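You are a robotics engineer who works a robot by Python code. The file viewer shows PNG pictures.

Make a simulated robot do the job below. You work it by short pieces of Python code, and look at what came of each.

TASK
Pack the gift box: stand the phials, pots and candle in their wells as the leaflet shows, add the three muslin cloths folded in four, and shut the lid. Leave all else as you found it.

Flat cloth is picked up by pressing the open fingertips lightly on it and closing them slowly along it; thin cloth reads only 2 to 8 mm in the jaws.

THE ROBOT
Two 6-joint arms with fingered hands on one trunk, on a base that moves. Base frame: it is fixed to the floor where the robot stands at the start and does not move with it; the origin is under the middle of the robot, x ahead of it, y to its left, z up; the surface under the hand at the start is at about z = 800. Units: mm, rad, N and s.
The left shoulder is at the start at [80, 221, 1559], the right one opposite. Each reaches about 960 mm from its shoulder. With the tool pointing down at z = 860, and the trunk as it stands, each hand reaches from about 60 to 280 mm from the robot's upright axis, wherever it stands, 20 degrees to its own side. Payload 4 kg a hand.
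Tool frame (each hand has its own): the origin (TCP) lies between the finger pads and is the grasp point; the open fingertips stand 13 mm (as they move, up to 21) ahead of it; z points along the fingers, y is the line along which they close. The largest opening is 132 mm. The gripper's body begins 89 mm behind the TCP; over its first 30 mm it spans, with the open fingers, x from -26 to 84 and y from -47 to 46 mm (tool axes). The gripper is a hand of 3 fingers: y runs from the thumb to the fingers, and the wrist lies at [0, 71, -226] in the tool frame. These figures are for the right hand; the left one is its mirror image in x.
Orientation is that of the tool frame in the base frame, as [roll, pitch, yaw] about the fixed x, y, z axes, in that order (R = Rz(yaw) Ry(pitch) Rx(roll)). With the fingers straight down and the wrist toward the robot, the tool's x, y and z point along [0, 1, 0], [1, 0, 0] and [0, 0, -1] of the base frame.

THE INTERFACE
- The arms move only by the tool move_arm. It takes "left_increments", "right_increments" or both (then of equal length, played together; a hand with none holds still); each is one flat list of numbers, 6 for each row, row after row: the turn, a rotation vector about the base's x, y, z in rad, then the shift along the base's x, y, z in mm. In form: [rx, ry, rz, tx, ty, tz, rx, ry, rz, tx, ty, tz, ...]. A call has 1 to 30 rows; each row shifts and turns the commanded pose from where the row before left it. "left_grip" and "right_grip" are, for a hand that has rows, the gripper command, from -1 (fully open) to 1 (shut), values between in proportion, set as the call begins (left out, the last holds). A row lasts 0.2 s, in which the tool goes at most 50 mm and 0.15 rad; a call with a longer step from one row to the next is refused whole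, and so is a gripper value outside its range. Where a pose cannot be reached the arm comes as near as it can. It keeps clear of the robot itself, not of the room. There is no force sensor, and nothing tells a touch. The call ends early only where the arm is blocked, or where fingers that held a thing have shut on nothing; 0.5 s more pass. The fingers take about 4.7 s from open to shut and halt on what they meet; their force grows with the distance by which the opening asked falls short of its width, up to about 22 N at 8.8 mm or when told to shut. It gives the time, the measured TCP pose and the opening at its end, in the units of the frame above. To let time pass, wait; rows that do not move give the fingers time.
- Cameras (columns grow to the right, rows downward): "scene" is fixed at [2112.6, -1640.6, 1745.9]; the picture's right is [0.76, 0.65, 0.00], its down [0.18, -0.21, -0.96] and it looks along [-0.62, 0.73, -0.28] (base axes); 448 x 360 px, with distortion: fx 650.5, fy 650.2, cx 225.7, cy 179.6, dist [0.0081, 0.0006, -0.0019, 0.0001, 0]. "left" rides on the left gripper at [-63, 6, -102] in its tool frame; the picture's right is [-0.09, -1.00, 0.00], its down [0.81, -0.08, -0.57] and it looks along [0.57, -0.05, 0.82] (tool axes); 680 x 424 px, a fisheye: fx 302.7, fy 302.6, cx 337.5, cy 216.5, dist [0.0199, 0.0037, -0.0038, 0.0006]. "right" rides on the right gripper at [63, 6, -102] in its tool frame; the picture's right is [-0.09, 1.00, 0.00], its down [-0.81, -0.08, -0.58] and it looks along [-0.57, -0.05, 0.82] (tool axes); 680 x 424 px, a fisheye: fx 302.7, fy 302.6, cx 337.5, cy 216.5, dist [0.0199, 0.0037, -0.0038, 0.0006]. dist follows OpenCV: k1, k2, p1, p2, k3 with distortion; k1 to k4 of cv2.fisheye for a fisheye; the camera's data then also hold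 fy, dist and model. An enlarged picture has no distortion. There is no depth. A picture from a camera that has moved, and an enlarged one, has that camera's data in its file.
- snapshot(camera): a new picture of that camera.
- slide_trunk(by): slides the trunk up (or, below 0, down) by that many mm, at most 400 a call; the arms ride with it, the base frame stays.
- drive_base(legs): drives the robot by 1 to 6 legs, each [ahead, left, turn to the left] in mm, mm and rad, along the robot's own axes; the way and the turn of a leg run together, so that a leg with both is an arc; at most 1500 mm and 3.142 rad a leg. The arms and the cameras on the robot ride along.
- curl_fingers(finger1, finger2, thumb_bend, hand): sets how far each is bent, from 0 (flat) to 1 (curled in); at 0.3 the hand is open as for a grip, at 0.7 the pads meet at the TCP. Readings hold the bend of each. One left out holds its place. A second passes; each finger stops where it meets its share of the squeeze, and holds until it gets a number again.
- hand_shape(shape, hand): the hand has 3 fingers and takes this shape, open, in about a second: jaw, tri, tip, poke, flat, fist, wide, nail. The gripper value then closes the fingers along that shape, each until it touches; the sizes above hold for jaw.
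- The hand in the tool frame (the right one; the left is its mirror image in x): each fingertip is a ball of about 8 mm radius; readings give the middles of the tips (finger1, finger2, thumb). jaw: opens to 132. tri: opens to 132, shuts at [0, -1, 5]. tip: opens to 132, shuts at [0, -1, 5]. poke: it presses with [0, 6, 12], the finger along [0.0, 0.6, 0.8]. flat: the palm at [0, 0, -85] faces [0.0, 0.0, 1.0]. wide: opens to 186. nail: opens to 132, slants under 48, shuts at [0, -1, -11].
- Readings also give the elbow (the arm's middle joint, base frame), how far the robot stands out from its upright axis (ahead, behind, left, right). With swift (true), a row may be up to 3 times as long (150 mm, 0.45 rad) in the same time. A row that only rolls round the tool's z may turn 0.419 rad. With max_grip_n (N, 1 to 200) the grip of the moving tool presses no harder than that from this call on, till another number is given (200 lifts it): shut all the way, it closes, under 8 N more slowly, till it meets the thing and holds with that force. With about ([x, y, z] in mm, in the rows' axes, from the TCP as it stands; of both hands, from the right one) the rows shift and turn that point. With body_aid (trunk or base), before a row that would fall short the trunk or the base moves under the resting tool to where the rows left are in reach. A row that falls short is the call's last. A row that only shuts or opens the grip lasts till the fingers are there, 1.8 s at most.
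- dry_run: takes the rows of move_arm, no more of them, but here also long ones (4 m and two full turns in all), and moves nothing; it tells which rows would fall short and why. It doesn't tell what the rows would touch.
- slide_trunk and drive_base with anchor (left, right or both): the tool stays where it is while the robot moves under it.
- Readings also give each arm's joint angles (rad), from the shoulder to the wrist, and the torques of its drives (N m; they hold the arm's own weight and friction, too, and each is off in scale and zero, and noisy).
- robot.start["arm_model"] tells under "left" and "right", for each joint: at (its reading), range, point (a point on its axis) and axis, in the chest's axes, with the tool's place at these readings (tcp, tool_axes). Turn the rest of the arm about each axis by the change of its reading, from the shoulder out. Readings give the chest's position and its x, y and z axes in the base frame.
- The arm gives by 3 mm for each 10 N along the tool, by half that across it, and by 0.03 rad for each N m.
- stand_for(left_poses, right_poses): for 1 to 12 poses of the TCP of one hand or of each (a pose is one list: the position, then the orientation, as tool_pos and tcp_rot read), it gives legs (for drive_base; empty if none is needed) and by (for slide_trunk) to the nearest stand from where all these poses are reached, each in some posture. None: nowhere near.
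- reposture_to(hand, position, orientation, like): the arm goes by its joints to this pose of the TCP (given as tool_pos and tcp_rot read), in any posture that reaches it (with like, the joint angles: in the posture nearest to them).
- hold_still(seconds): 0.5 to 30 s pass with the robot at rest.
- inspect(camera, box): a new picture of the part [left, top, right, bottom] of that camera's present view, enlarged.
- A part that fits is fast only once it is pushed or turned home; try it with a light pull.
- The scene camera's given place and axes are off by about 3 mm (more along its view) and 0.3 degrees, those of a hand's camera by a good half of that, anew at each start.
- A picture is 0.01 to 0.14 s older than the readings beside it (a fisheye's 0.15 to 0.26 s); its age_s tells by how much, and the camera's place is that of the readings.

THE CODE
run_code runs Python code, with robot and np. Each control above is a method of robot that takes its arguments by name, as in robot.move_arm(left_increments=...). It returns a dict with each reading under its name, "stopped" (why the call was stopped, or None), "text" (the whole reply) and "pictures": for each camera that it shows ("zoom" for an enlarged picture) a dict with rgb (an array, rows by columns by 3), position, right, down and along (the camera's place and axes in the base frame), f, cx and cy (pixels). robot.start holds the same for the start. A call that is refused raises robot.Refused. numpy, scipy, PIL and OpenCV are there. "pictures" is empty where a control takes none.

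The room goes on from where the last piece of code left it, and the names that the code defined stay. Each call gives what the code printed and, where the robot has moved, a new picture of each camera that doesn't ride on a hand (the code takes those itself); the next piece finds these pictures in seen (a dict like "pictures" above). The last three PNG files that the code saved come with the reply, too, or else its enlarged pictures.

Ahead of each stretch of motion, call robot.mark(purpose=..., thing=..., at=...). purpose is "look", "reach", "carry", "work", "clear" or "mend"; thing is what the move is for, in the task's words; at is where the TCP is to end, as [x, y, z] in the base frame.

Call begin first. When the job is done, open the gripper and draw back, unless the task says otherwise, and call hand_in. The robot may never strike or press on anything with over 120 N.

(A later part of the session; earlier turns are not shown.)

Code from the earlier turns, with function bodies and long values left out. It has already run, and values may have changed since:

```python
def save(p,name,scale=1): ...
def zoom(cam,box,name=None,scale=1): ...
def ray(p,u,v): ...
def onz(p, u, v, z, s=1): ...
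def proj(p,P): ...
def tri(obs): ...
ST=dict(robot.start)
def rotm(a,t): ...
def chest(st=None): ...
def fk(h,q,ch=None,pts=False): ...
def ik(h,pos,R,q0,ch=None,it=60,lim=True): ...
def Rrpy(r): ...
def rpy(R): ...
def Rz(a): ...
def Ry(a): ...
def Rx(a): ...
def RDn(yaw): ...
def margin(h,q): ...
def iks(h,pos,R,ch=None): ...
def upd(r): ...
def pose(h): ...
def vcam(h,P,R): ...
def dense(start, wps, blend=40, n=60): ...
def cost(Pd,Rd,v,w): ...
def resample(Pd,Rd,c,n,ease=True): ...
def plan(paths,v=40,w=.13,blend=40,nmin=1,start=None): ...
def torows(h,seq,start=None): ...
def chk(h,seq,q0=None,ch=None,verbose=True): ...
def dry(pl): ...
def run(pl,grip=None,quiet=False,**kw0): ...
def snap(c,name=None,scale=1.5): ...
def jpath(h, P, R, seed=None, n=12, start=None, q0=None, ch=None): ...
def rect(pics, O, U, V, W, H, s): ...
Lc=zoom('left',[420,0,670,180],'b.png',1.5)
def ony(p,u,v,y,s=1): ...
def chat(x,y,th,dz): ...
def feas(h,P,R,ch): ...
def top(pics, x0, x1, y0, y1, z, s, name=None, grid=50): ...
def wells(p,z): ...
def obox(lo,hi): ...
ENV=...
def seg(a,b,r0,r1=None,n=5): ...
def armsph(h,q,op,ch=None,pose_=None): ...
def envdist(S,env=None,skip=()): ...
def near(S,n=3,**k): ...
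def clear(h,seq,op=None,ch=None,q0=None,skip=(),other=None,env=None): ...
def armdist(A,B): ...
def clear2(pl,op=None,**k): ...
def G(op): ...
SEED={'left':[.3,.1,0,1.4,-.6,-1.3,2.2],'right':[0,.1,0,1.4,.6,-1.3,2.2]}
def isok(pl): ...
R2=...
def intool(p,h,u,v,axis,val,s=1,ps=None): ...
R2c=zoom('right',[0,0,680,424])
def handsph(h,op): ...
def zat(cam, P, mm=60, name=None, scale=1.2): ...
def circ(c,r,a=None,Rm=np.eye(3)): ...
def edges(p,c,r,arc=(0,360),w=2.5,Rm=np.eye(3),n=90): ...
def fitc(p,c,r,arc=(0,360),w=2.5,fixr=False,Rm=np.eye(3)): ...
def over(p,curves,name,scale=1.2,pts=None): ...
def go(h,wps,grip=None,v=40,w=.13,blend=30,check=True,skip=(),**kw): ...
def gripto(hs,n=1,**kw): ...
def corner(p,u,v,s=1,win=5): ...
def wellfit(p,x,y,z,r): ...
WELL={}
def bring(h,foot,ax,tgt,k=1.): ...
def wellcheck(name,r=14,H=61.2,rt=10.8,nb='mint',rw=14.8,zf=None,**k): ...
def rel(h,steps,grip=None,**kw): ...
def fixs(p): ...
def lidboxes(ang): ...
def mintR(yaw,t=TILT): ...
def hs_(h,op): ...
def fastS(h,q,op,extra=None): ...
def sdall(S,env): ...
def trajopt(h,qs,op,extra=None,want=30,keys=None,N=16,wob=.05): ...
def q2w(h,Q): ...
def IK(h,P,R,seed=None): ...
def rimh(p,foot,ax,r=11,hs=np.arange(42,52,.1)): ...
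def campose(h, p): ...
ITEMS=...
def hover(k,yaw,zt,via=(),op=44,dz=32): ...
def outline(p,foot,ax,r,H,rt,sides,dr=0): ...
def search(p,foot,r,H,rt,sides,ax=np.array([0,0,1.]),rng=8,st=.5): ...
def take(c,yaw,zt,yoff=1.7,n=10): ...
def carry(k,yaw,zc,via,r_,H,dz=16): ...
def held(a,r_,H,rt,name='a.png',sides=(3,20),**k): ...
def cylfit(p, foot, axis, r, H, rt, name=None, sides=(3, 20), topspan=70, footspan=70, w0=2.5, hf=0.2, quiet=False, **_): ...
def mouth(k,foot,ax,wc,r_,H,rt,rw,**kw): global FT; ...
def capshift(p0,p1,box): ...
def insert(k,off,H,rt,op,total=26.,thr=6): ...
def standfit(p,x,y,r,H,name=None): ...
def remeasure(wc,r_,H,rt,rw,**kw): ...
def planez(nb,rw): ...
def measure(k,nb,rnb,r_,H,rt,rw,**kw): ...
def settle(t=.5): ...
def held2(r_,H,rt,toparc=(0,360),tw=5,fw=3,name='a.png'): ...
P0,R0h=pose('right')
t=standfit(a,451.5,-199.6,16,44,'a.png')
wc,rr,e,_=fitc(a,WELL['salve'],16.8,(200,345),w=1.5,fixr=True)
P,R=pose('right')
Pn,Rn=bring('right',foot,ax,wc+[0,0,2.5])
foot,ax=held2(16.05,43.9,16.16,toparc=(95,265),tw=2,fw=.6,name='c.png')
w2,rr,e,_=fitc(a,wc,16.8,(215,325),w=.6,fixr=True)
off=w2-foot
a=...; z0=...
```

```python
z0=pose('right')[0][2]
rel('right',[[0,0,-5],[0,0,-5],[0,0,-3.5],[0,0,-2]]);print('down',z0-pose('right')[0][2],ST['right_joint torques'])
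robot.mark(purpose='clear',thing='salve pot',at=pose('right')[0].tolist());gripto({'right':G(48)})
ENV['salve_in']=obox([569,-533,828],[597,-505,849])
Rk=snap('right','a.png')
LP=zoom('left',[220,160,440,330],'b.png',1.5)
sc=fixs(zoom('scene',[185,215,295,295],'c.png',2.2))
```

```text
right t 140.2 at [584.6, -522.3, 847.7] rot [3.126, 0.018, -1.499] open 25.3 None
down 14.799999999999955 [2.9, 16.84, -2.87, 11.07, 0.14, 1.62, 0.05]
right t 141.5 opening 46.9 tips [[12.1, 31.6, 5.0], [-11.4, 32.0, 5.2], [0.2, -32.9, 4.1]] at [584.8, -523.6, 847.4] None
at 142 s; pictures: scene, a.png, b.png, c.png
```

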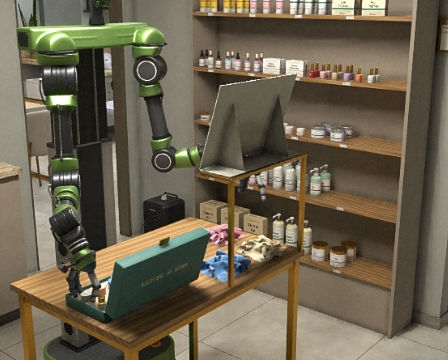

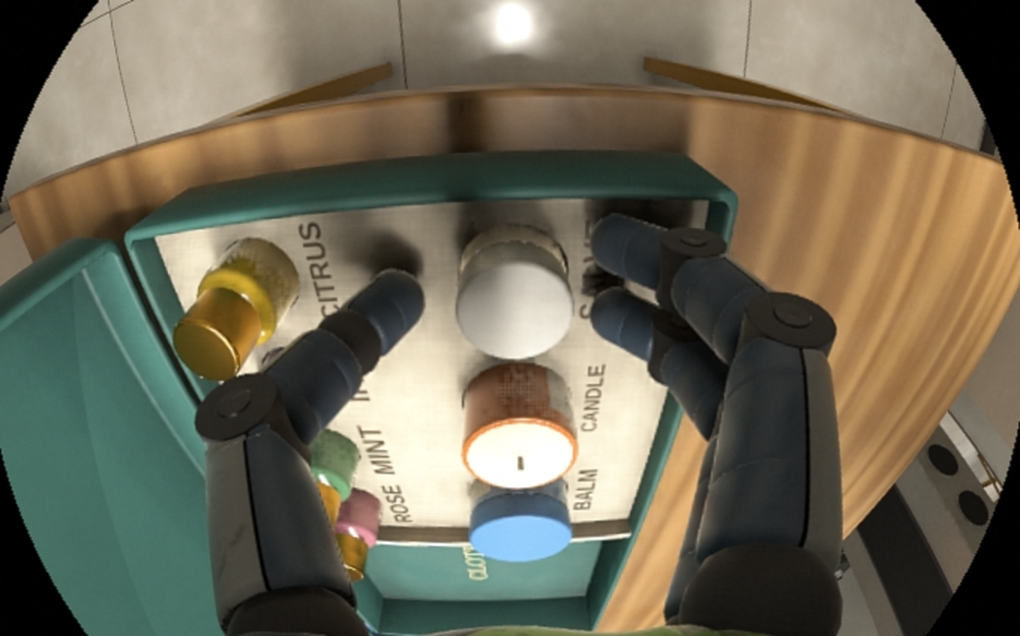

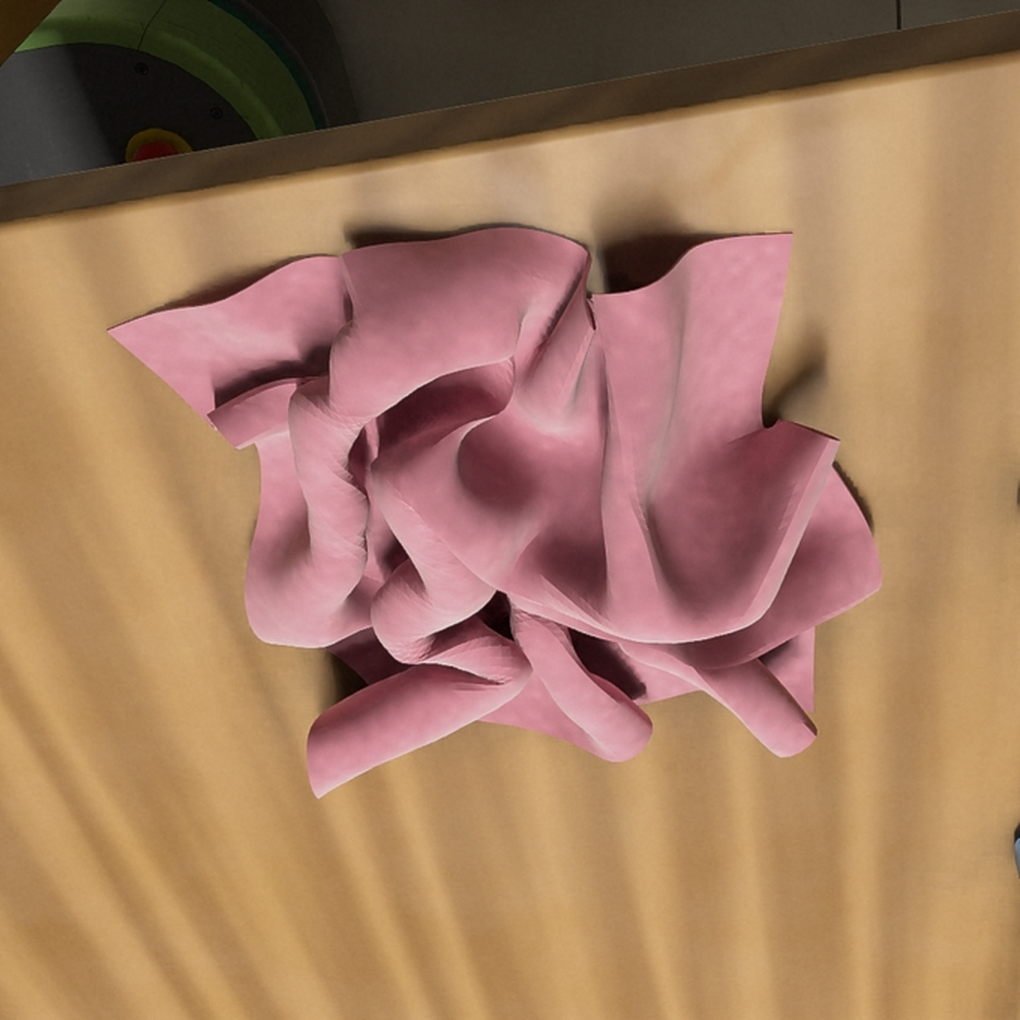

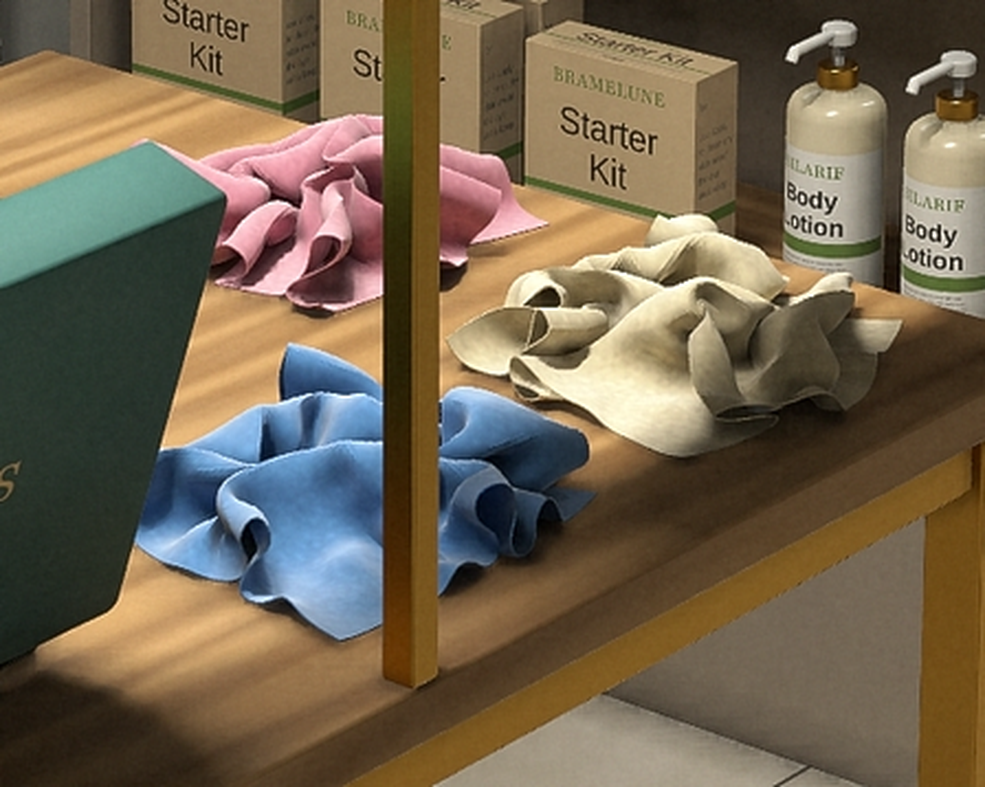

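```python
top([LP],340,640,60,340,803,3.5,'a.png',grid=25)
top([R2c],340,640,60,340,803,3.5,'b.png',grid=25)
print('A',onz(LP,793,234,802,1.5),'B',onz(LP,107,329,802,1.5),tri([(LP,107,329,1.5),(Rk,0,0,1.5)]) if 0 else '')
print('C',tri([(LP,319,798,1.5),(Lc,751,20,1.5)]),tri([(LP,319,798,1.5),(R2,385,403,1.5)]))
print('D',onz(LP,814,712,802,1.5))
```

```text
A [572.93 295.68 802.  ] B [412.83 297.66 802.  ] 
C (array([420.44, 142.74, 817.07]), [3.3, 3.3]) (array([423.36, 143.34, 820.93]), [0.2, 0.2])
D [568.77 133.93 802.  ]
at 142 s; pictures: a.png, b.png
```

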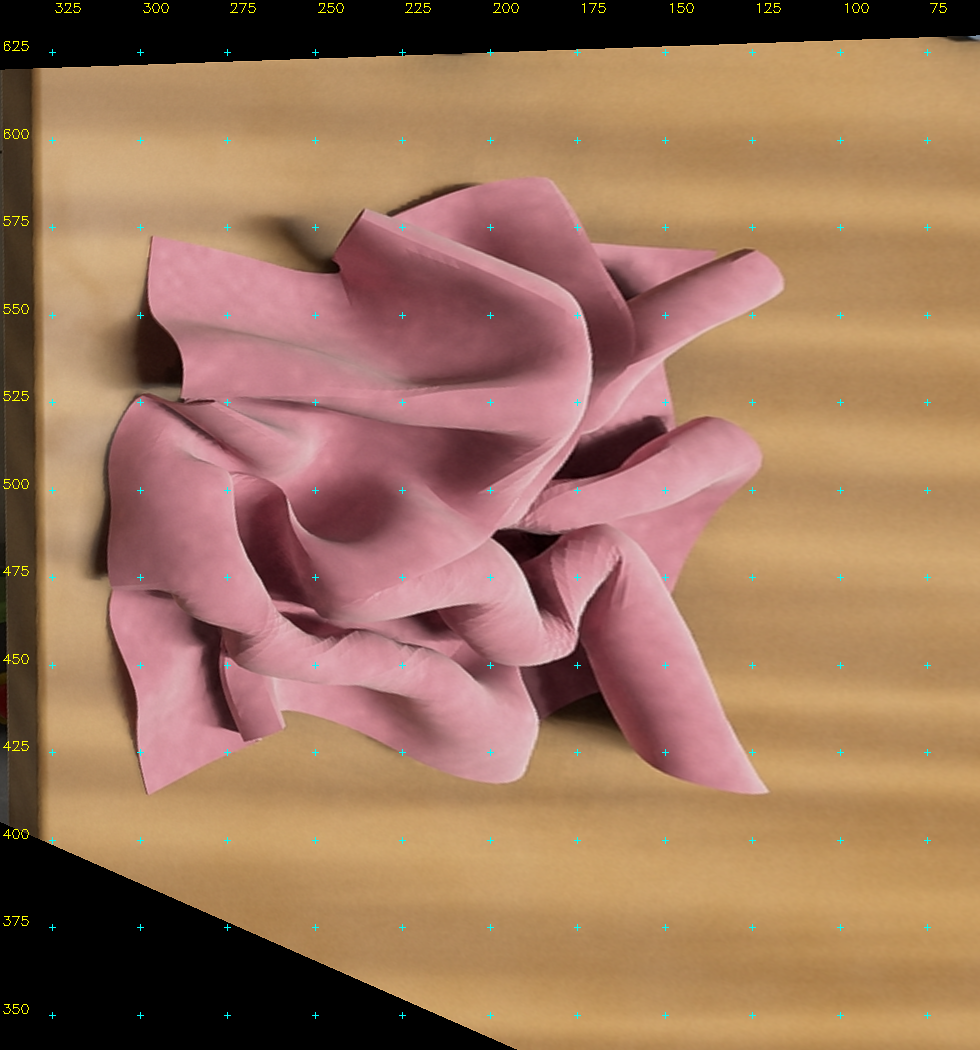

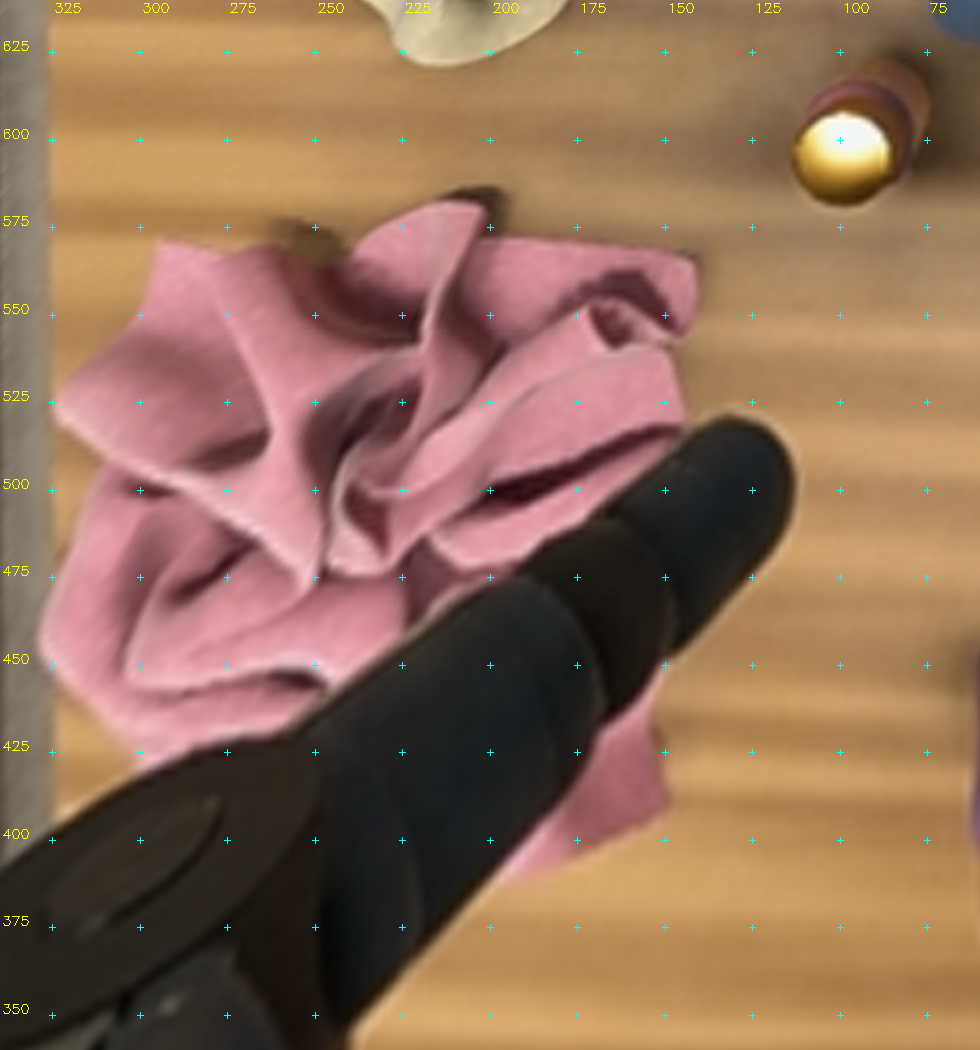

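```python
P0,R0h=pose('right')
wl=[([500,350,930],RDn(160)),([428,290,875],RDn(152))]
wr=[(P0+[0,0,50],R0h,20),([480,-200,915],RDn(-130),80),([425,135,890],RDn(-75))]
pl=plan({'left':wl,'right':wr},v=42);clear2(pl,40)
if isok(pl):
    robot.mark(purpose='reach',thing='pink cloth, near corners',at=[425,150,815])
    run(pl,grip={'left':G(36),'right':G(40)},max_grip_n=200);settle()
    La=zat('left',[435,285,803],55,'a.png',1.4);Ra_=zat('right',[435,150,815],55,'b.png',1.4)
```

```text
left rows 19 min margin 0.51 max joint step 0.02 bad [] q_end [ 0.52 -0.32  2.06  0.59 -1.36  2.12]
   clearance [('table', (62.0, 'row18', 's0')), ('shelf', (161.2, 'row0', 's31')), ('leaflet', (168.0, 'row0', 's31')), ('post2', (236.1, 'row0', 's25'))]
right rows 19 min margin 0.49 max joint step 0.13 bad [] q_end [-0.8   0.16  1.61  0.59 -1.4   2.12]
   clearance [('salve_in', (10.6, 'row0', 's0')), ('box r', (19.8, 'row0', 's0')), ('insert', (25.8, 'row0', 's20')), ('citrus_in', (26.6, 'row0', 's22'))]
   between arms 67
left t 146.6 at [428.5 291.3 874.8] err [ 0.5  1.3 -0.2] rot err 0.005 open 35.5 q [ 0.53 -0.33  2.06  0.59 -1.36  2.12]
right t 146.6 at [425.1 136.1 889.8] err [ 0.1  1.1 -0.2] rot err 0.005 open 41.6 q [-0.81  0.15  1.63  0.6  -1.4   2.13]
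at 147 s; pictures: scene, a.png, b.png
```

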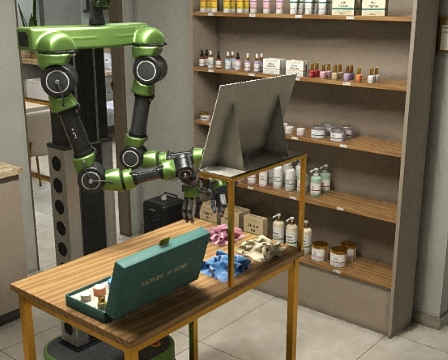

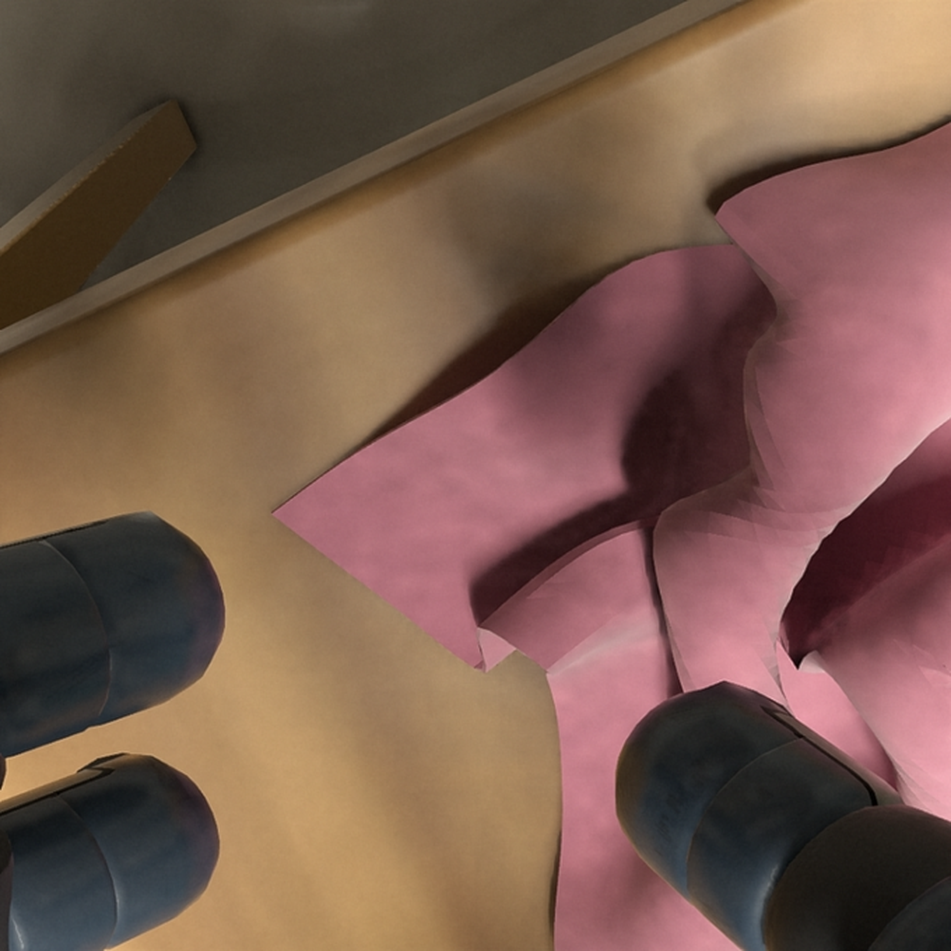

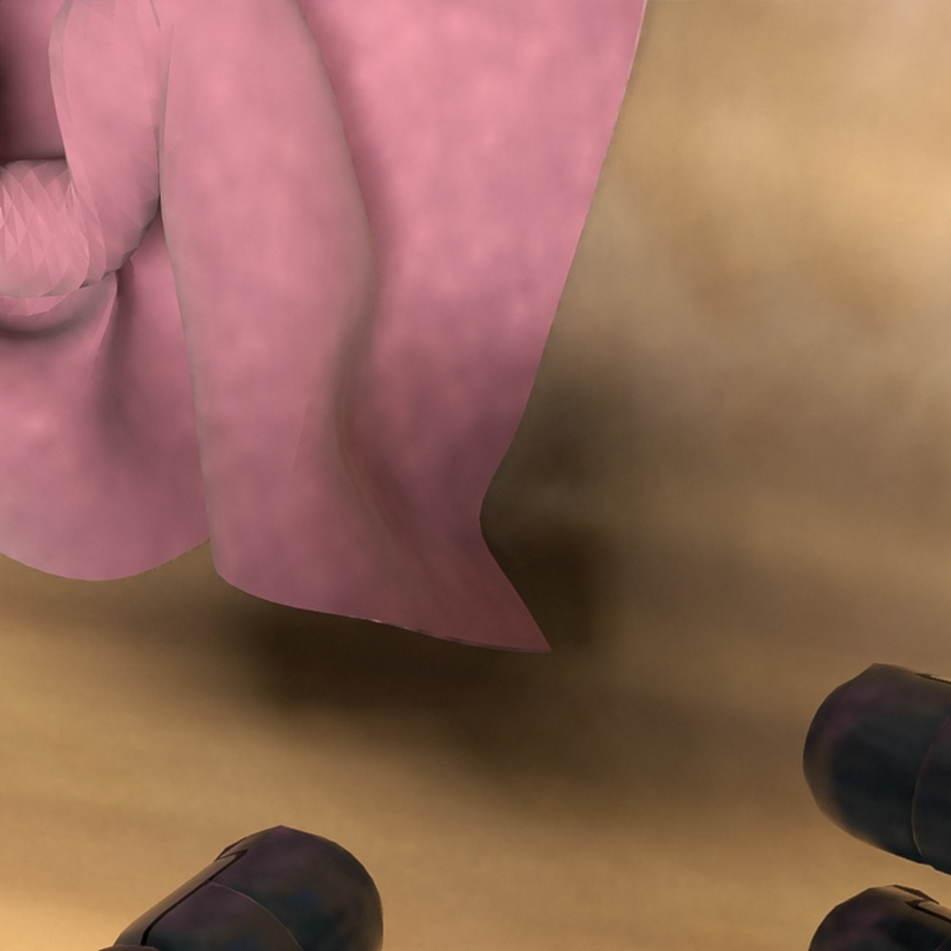

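```python
print('B',tri([(La,273,513,1.4),(LP,107,329,1.5)]),onz(La,273,513,801,1.4))
Rb_=zat('right',[420,290,803],40,'c.png',1.2)
print('C',tri([(Ra_,550,651,1.4),(LP,319,798,1.5)]))
print('pleat',tri([(La,483,671,1.4),(LP,240,448,1.5)]))
Lb=zat('left',[430,160,815],50,'b.png',1.4)
top([La],395,485,245,335,801,10,'a.png',grid=10);
```

```text
B (array([410.83, 294.97, 797.77]), [0.3, 0.3]) [411.81 295.7  801.  ]
C (array([423.29, 142.85, 820.4 ]), [0.0, 0.0])
pleat (array([431.13, 261.83, 802.52]), [3.5, 3.5])
at 147 s; pictures: c.png, b.png, a.png
```

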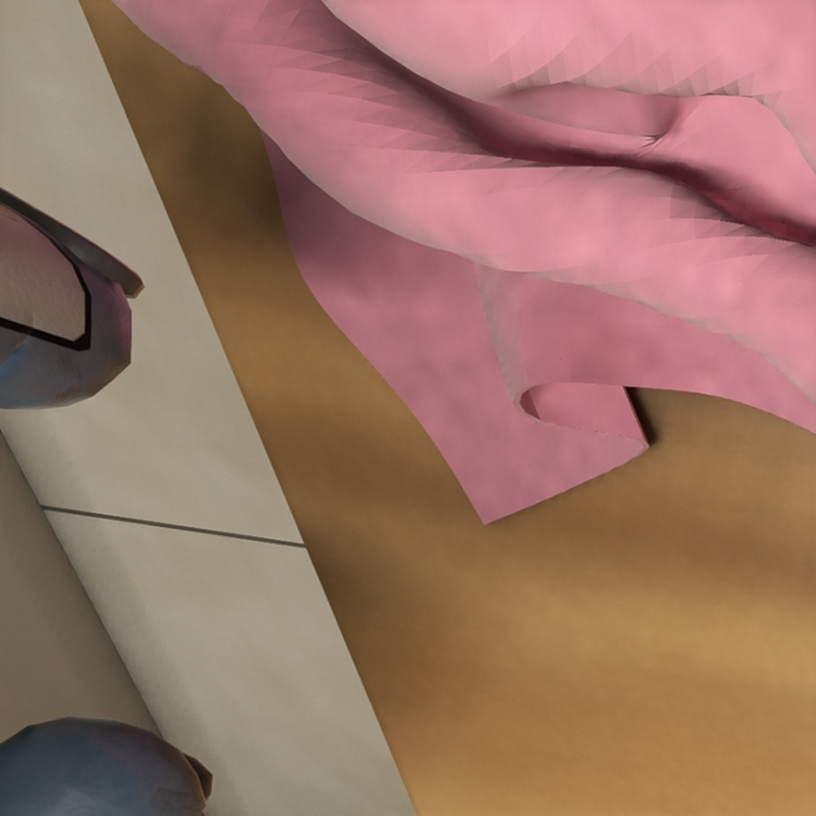

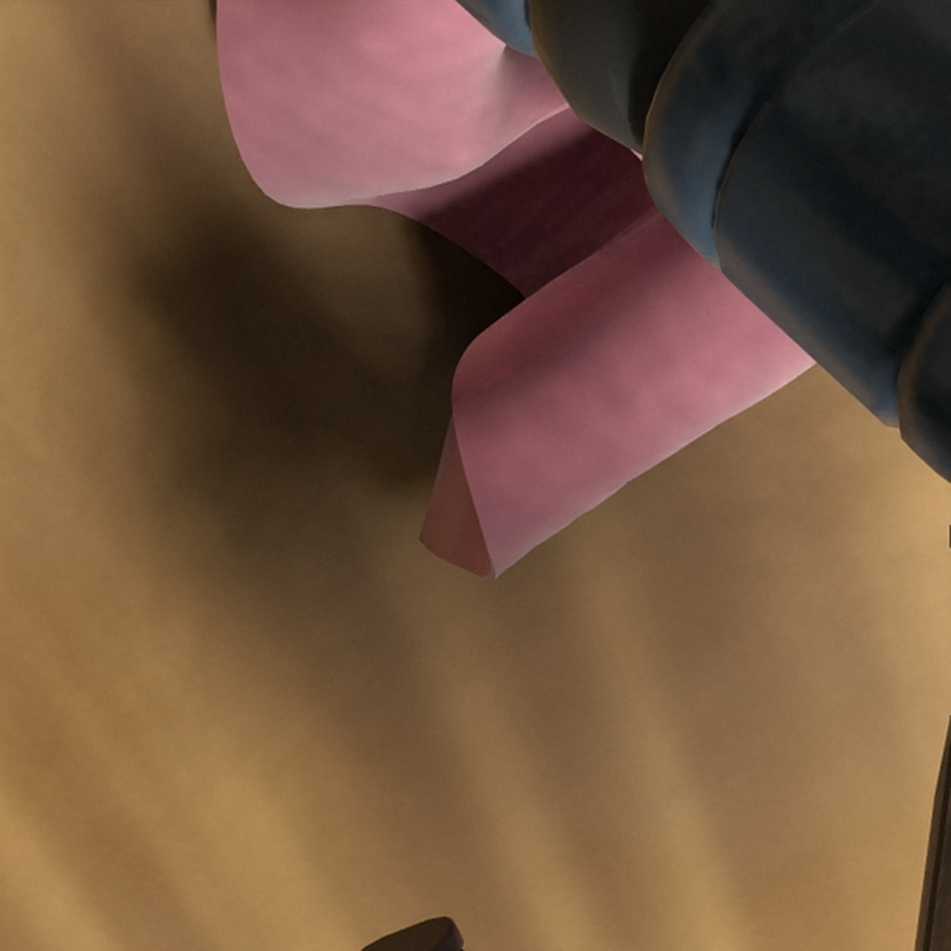

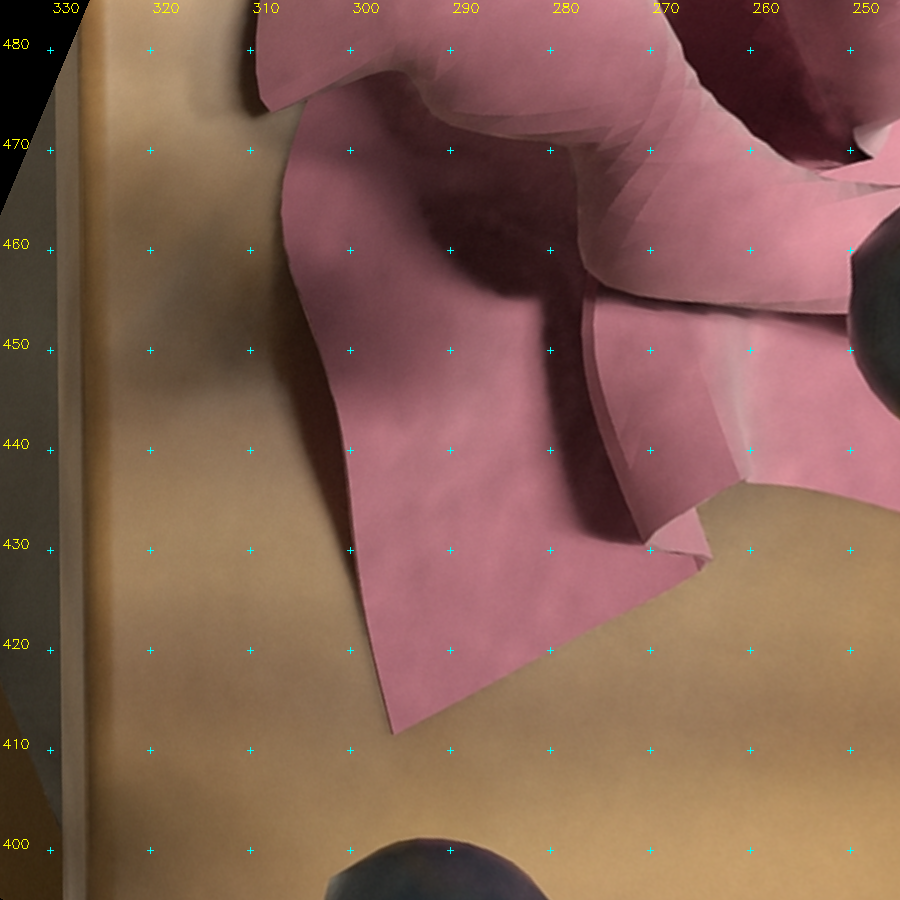

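```python
R=RDn(-70);P=np.array([437,154,816.])
robot.mark(purpose='reach',thing='pink cloth, near right corner',at=P.tolist())
go('right',[(P+[-2,-2,30],R),(P,R)],v=24,blend=15)
a=zat('right',P,50,'a.png',1.2)
gripto({'right':1},n=6);settle()
a=zat('right',P,50,'b.png',1.2);Lb=zat('left',P,55,'c.png',1.2);print(ST['right_opening'],ST['right_fingertips'])
```

```text
right rows 5 min margin 0.62 max joint step 0.09 bad [] q_end [-0.8   0.24  1.29  0.66 -1.25  1.9 ]
   clearance [('table', (3.0, 'row4', 's0')), ('shelf', (207.4, 'row0', 's49')), ('leaflet', (211.4, 'row0', 's49')), ('box f', (272.9, 'row4', 's52'))]
right t 148.5 at [437.1 153.1 816.3] err [ 0.1 -0.9  0.3] rot err 0.006 open 41.6 q [-0.81  0.22  1.31  0.65 -1.25  1.91]
right t 152.3 opening 0.0 tips [[11.8, 4.0, 4.7], [-11.9, 3.2, 6.0], [-0.5, -4.8, 4.0]] at [437.0, 152.8, 816.4] None
0.0 [[11.8, 4.0, 4.7], [-11.9, 3.2, 6.0], [-0.5, -4.8, 4.0]]
at 153 s; pictures: scene, a.png, b.png, c.png
```

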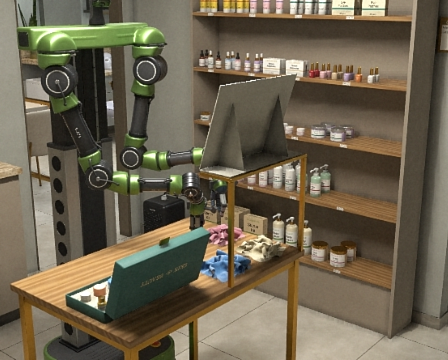

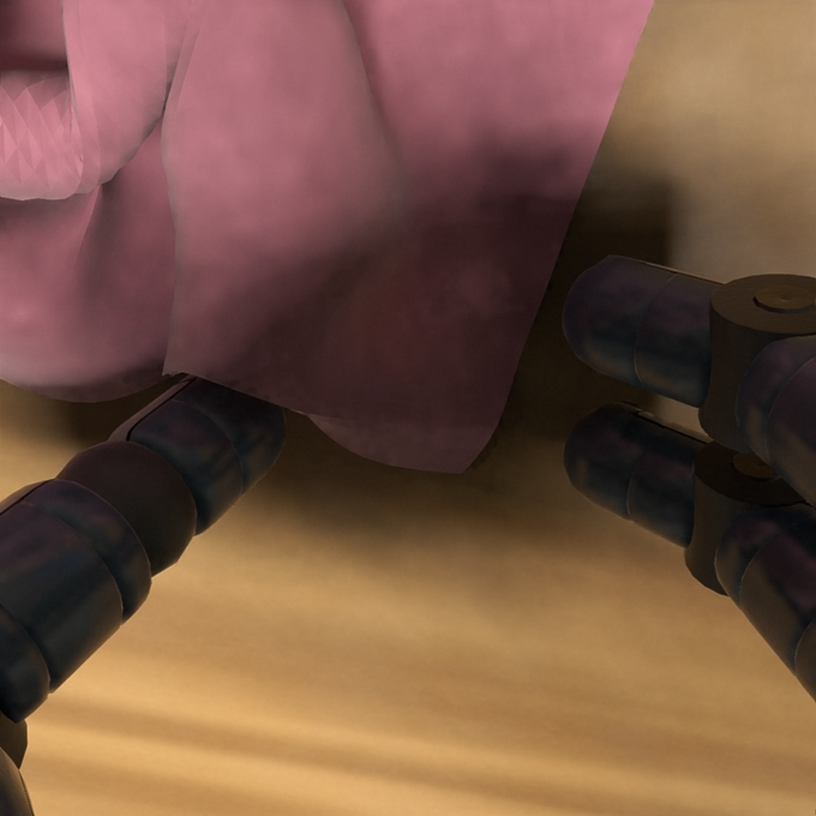

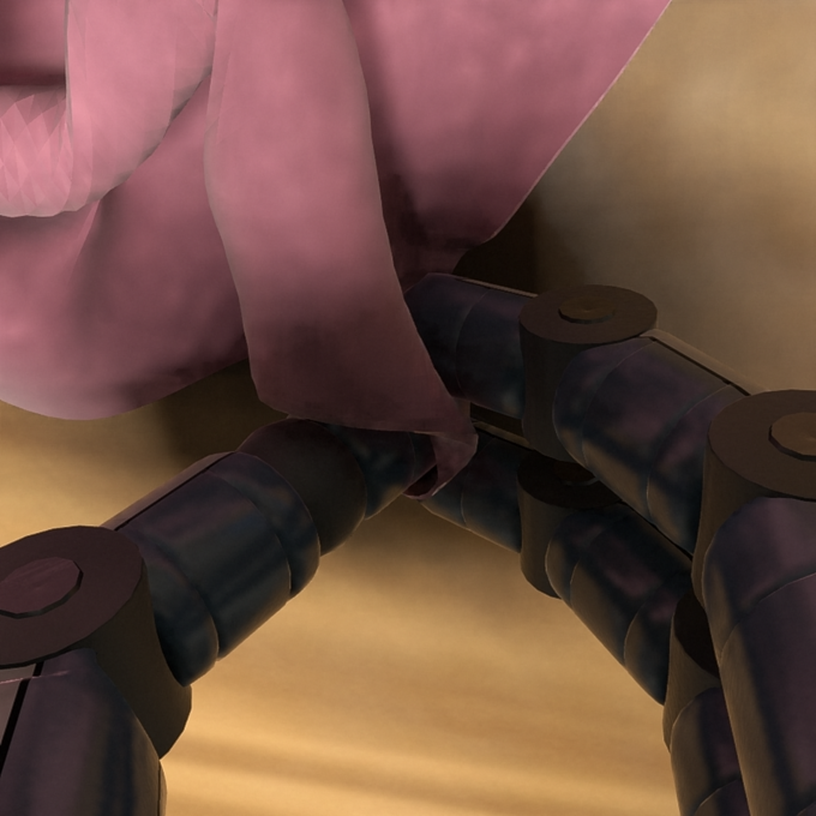

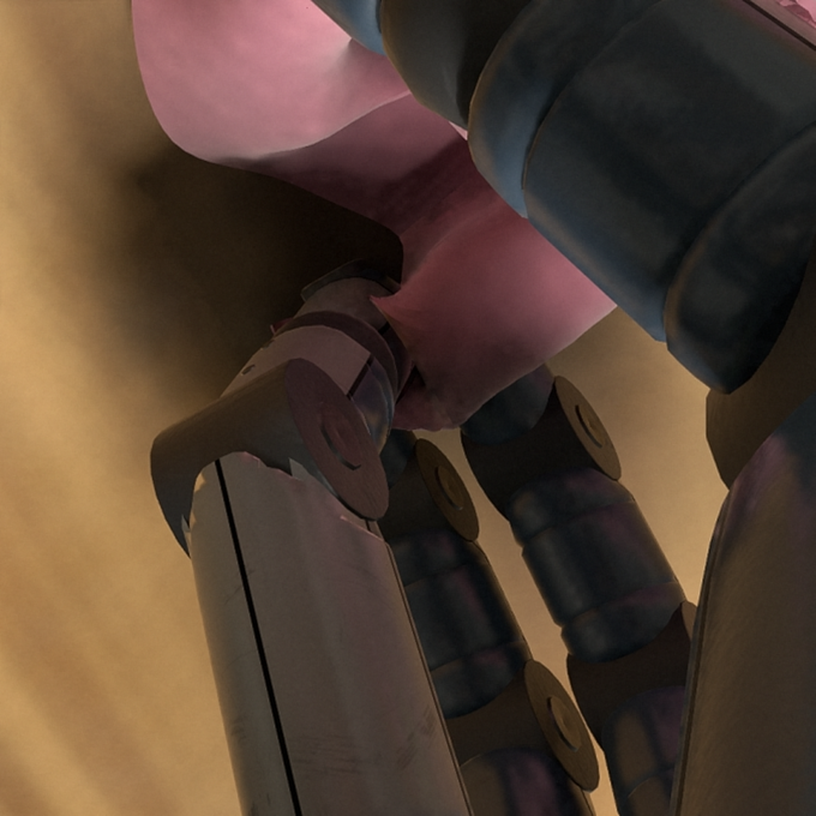

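```python
robot.mark(purpose='work',thing='pink cloth',at=[415,45,835])
go('right',[([433,135,832],R),([415,45,835],R)],v=22,blend=15);settle()
Rk=snap('right','a.png');Lk=snap('left','b.png')
```

```text
right rows 7 min margin 0.57 max joint step 0.08 bad [] q_end [-0.64 -0.02  1.66  0.67 -1.44  1.85]
   clearance [('table', (9.6, 'row0', 's10')), ('box f', (201.0, 'row6', 's5')), ('box l', (201.0, 'row6', 's5')), ('shelf', (219.5, 'row1', 's49'))]
right t 154.7 at [414.3  45.5 835. ] err [-0.7  0.5  0. ] rot err 0.007 open 0.0 q [-0.65 -0.03  1.67  0.67 -1.44  1.85]
at 155 s; pictures: scene, a.png, b.png
```

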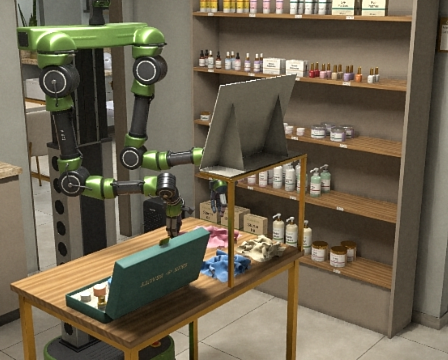

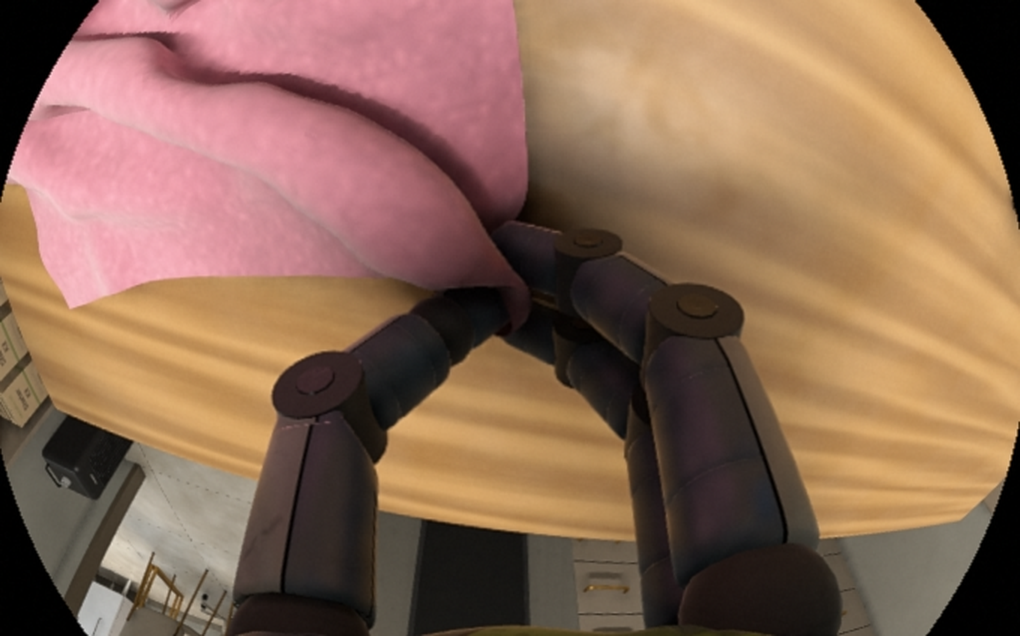

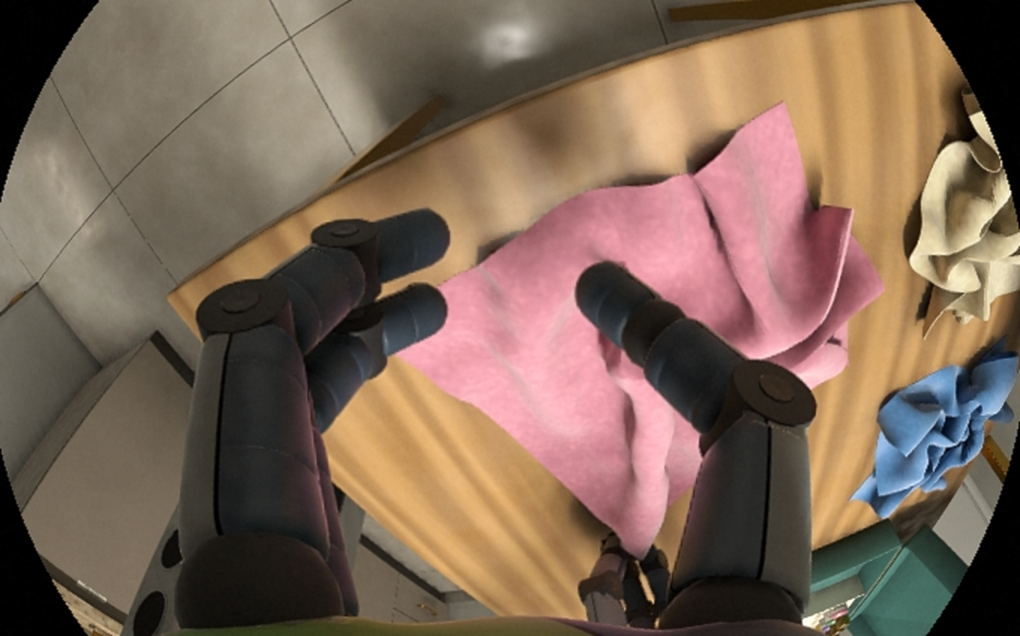

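```python
def mosaic(cam,pts,mm):
    return [robot.snapshot(camera=cam)['pictures'][cam]]+[zat(cam,p,mm) for p in pts]
Ls=mosaic('left',[[400,260,802],[500,250,802]],90);Rs=mosaic('right',[[400,230,802],[500,130,802]],100)
top(Ls,300,640,0,340,802,2.8,'a.png',grid=25);top(Rs,300,640,0,340,802,2.8,'b.png',grid=25)
print('B',onz(Rk,71,308,801,1.5))
```

```text
B [334.95 257.2  801.  ]
at 155 s; pictures: a.png, b.png
```

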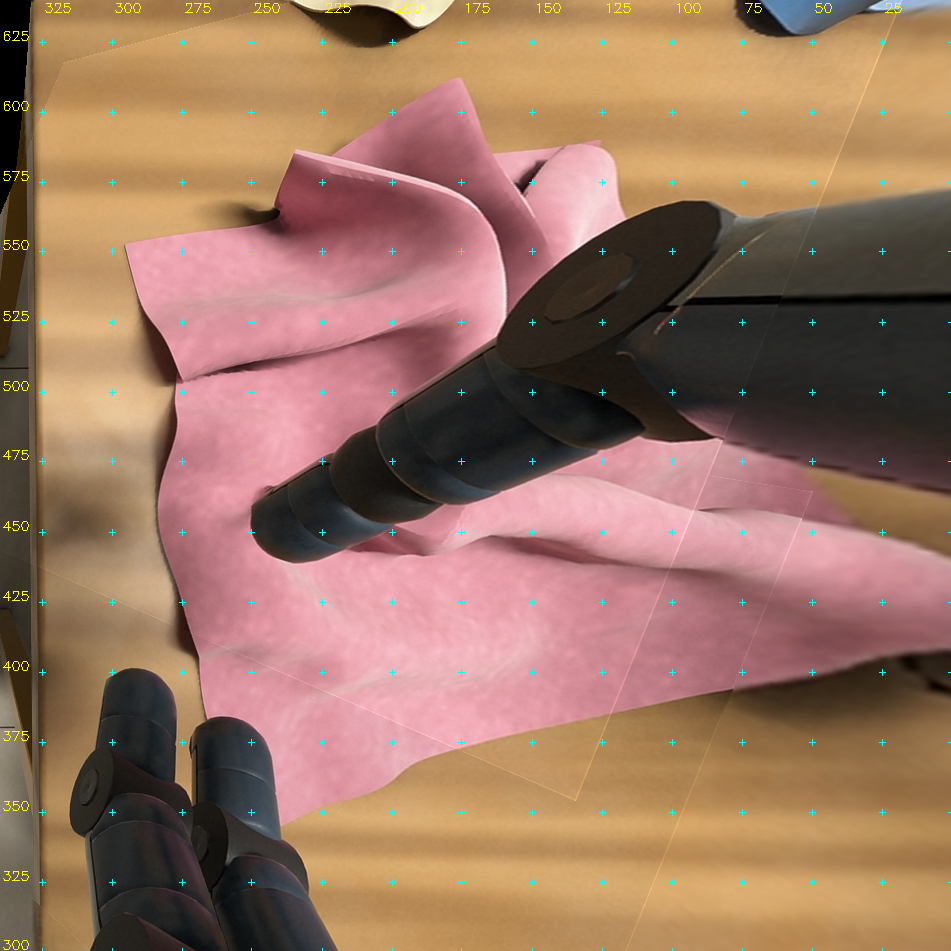

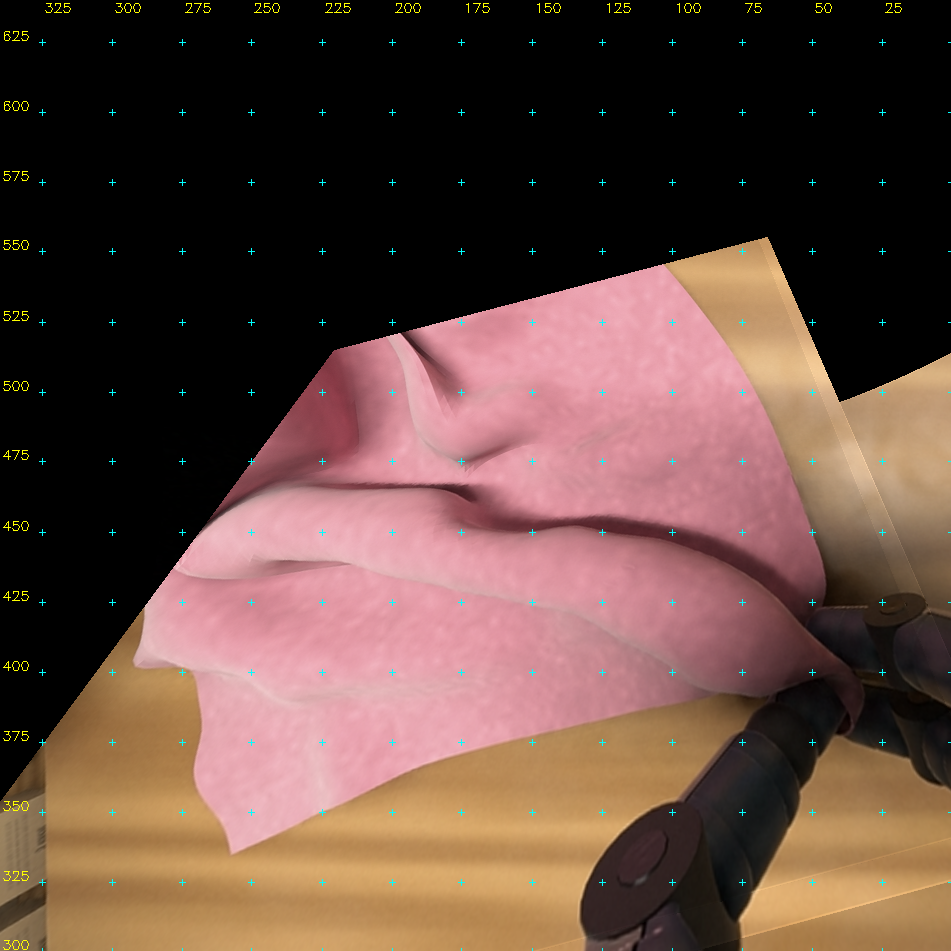

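```python
Bc=np.array([335,257,0.]);R=RDn(160);d=-R[:,1]
P=Bc+d*29+[0,0,811.]
robot.mark(purpose='reach',thing='pink cloth, near left corner',at=P.tolist())
go('left',[(P+[4,3,28],R)],grip=G(24),v=28);settle()
a=zat('left',[355,250,803],45);top([a],315,405,205,295,801,9,'a.png',grid=10)
print(ST['left_fingertips'],ST['left_joint torques'])
```

```text
left rows 4 min margin 0.47 max joint step 0.09 bad [] q_end [ 0.46 -0.54  2.09  0.55 -1.1   2.19]
   clearance [('table', (26.0, 'row3', 's0')), ('shelf', (286.4, 'row0', 's46')), ('leaflet', (295.2, 'row0', 's46')), ('post2', (345.2, 'row0', 's46'))]
left t 156.3 at [404.7 275.5 861.8] err [38.45 25.42 22.8 ] rot err 0.087 open 23.6 q [ 0.51 -0.42  2.09  0.57 -1.26  2.13]
[[-12.0, 19.4, 5.1], [12.0, 20.5, 5.2], [0.2, -20.5, 3.7]] [-0.22, 1.43, 0.26, 7.29, 0.59, 0.12, -0.02]
at 157 s; pictures: scene, a.png
```

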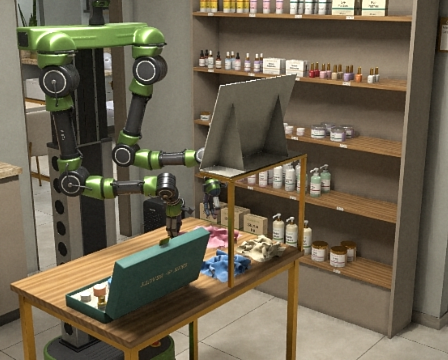

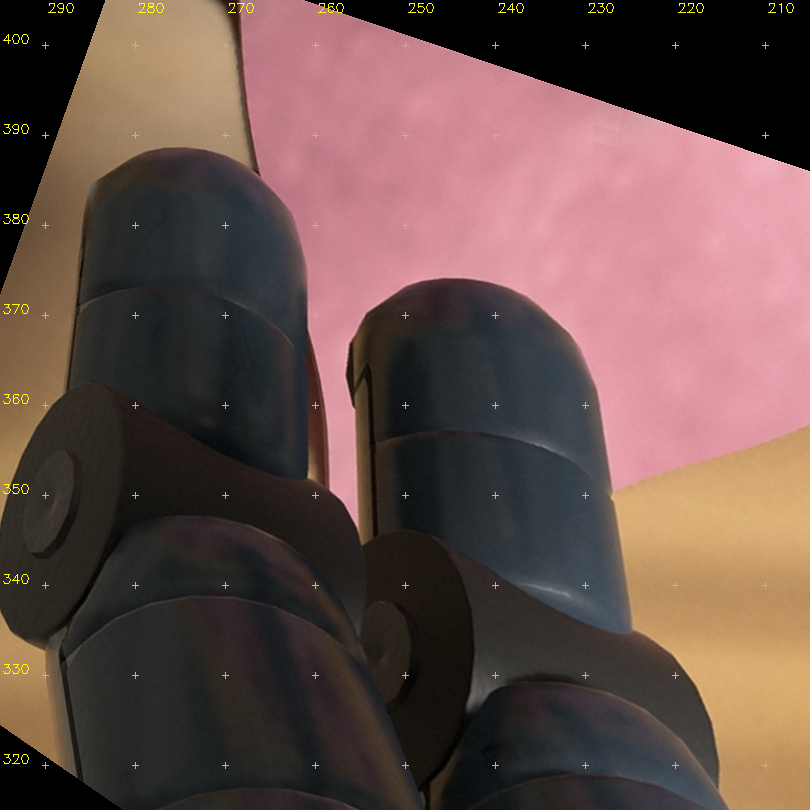

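```python
pl=plan({'left':[(P+[4,3,28],R)]},v=28);dry(pl);print(ST['left_elbow'])
def coldist(h,q,ch):
    S=armsph(h,q,20,ch)[-15:];c=ch[0]
    return envdist(S,{'col':obox([c[0]-200,c[1]-122,300],[c[0]-55,c[1]+122,c[2]+0])})['col'][0]
print('now',coldist('left',ST['left_joint angles'],chest()))
T_=[('left',[362,247,811],RDn(160)),('left',[590,130,811],RDn(155)),('right',[590,-130,811],RDn(-150)),('left',[320,130,815],RDn(140)),('right',[320,-130,815],RDn(-135)),
    ('left',[380,130,1100],Ry(-35)@RDn(130)),('right',[380,-130,1100],Ry(-35)@RDn(-100)),('right',[615,-280,830],RDn(-90)),('right',[650,-100,811],RDn(-110)),('left',[660,290,811],RDn(130)),('left',[640,40,811],RDn(110))]
for st in [(60,-25,0,-110),(0,-25,0,-110),(-30,-25,0,-110),(0,-25,0,-40),(-30,-25,0,-170)]:
    ch=chat(*st);o=[]
    for h,P_,R_ in T_:
        q,ep,er=ik(h,np.array(P_,float),R_,SEED[h],ch);o.append('%s%.2f/%d/%.1f'%('X' if ep>2 else '',margin(h,q),coldist(h,q,ch),q[3]))
    print(st,o)
```

```text
left hand would fall short: row 1, 2 (row 1: the arm would meet the robot's body; short by 26.0 mm and 0.052 rad; no clear posture reaches the last pose from here; it does with the base 71.0 mm ahead and 71.0 to the left; it does with the tool turned by [-0.105, 0.244, 0.0] rad about the base axes; with body_aid the robot looks for a place from which the rows are in reach)
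left fingertips at the last pose, as now bent (base frame): [[352.0, 268.0, 834.0], [344.0, 246.0, 834.0], [387.0, 243.0, 835.0]]
[39.0, 137.0, 1091.0]
now -9.8
(60, -25, 0, -110) ['0.55/-57/2.0', '0.30/112/1.6', '0.27/113/1.5', '0.47/46/2.1', '0.30/100/2.1', 'X0.00/57/2.6', 'X0.00/98/2.6', '0.31/113/1.3', '0.83/113/1.2', '0.76/112/1.1', '0.83/112/1.2']
(0, -25, 0, -110) ['0.63/-9/1.9', '0.33/112/1.4', '0.31/113/1.3', '0.55/29/2.0', '0.44/63/2.0', 'X0.00/29/2.6', 'X0.00/53/2.6', '0.41/113/1.0', '0.79/113/0.8', '0.77/112/0.8', '0.85/112/0.9']
(-30, -25, 0, -110) ['0.66/16/1.9', '0.34/112/1.2', '0.34/113/1.2', '0.60/25/2.0', '0.48/49/1.9', 'X0.00/23/2.6', 'X0.00/43/2.6', '0.48/113/0.8', '0.51/113/0.5', '0.47/112/0.5', '0.61/112/0.6']
(0, -25, 0, -40) ['0.79/6/1.7', '0.43/112/1.1', '0.42/113/1.0', '0.68/28/1.8', '0.55/57/1.7', '0.04/31/2.5', '0.04/62/2.5', '0.46/113/0.5', 'X0.00/113/0.0', 'X0.47/112/0.5', 'X0.10/112/0.1']
(-30, -25, 0, -170) ['0.51/13/2.1', '0.28/112/1.4', '0.28/113/1.4', '0.42/25/2.1', '0.41/50/2.1', 'X0.00/23/2.6', 'X0.00/64/2.6', '0.31/113/1.0', '0.80/113/0.9', '0.78/112/0.9', '0.79/112/1.0']
at 157 s; pictures: scene
```

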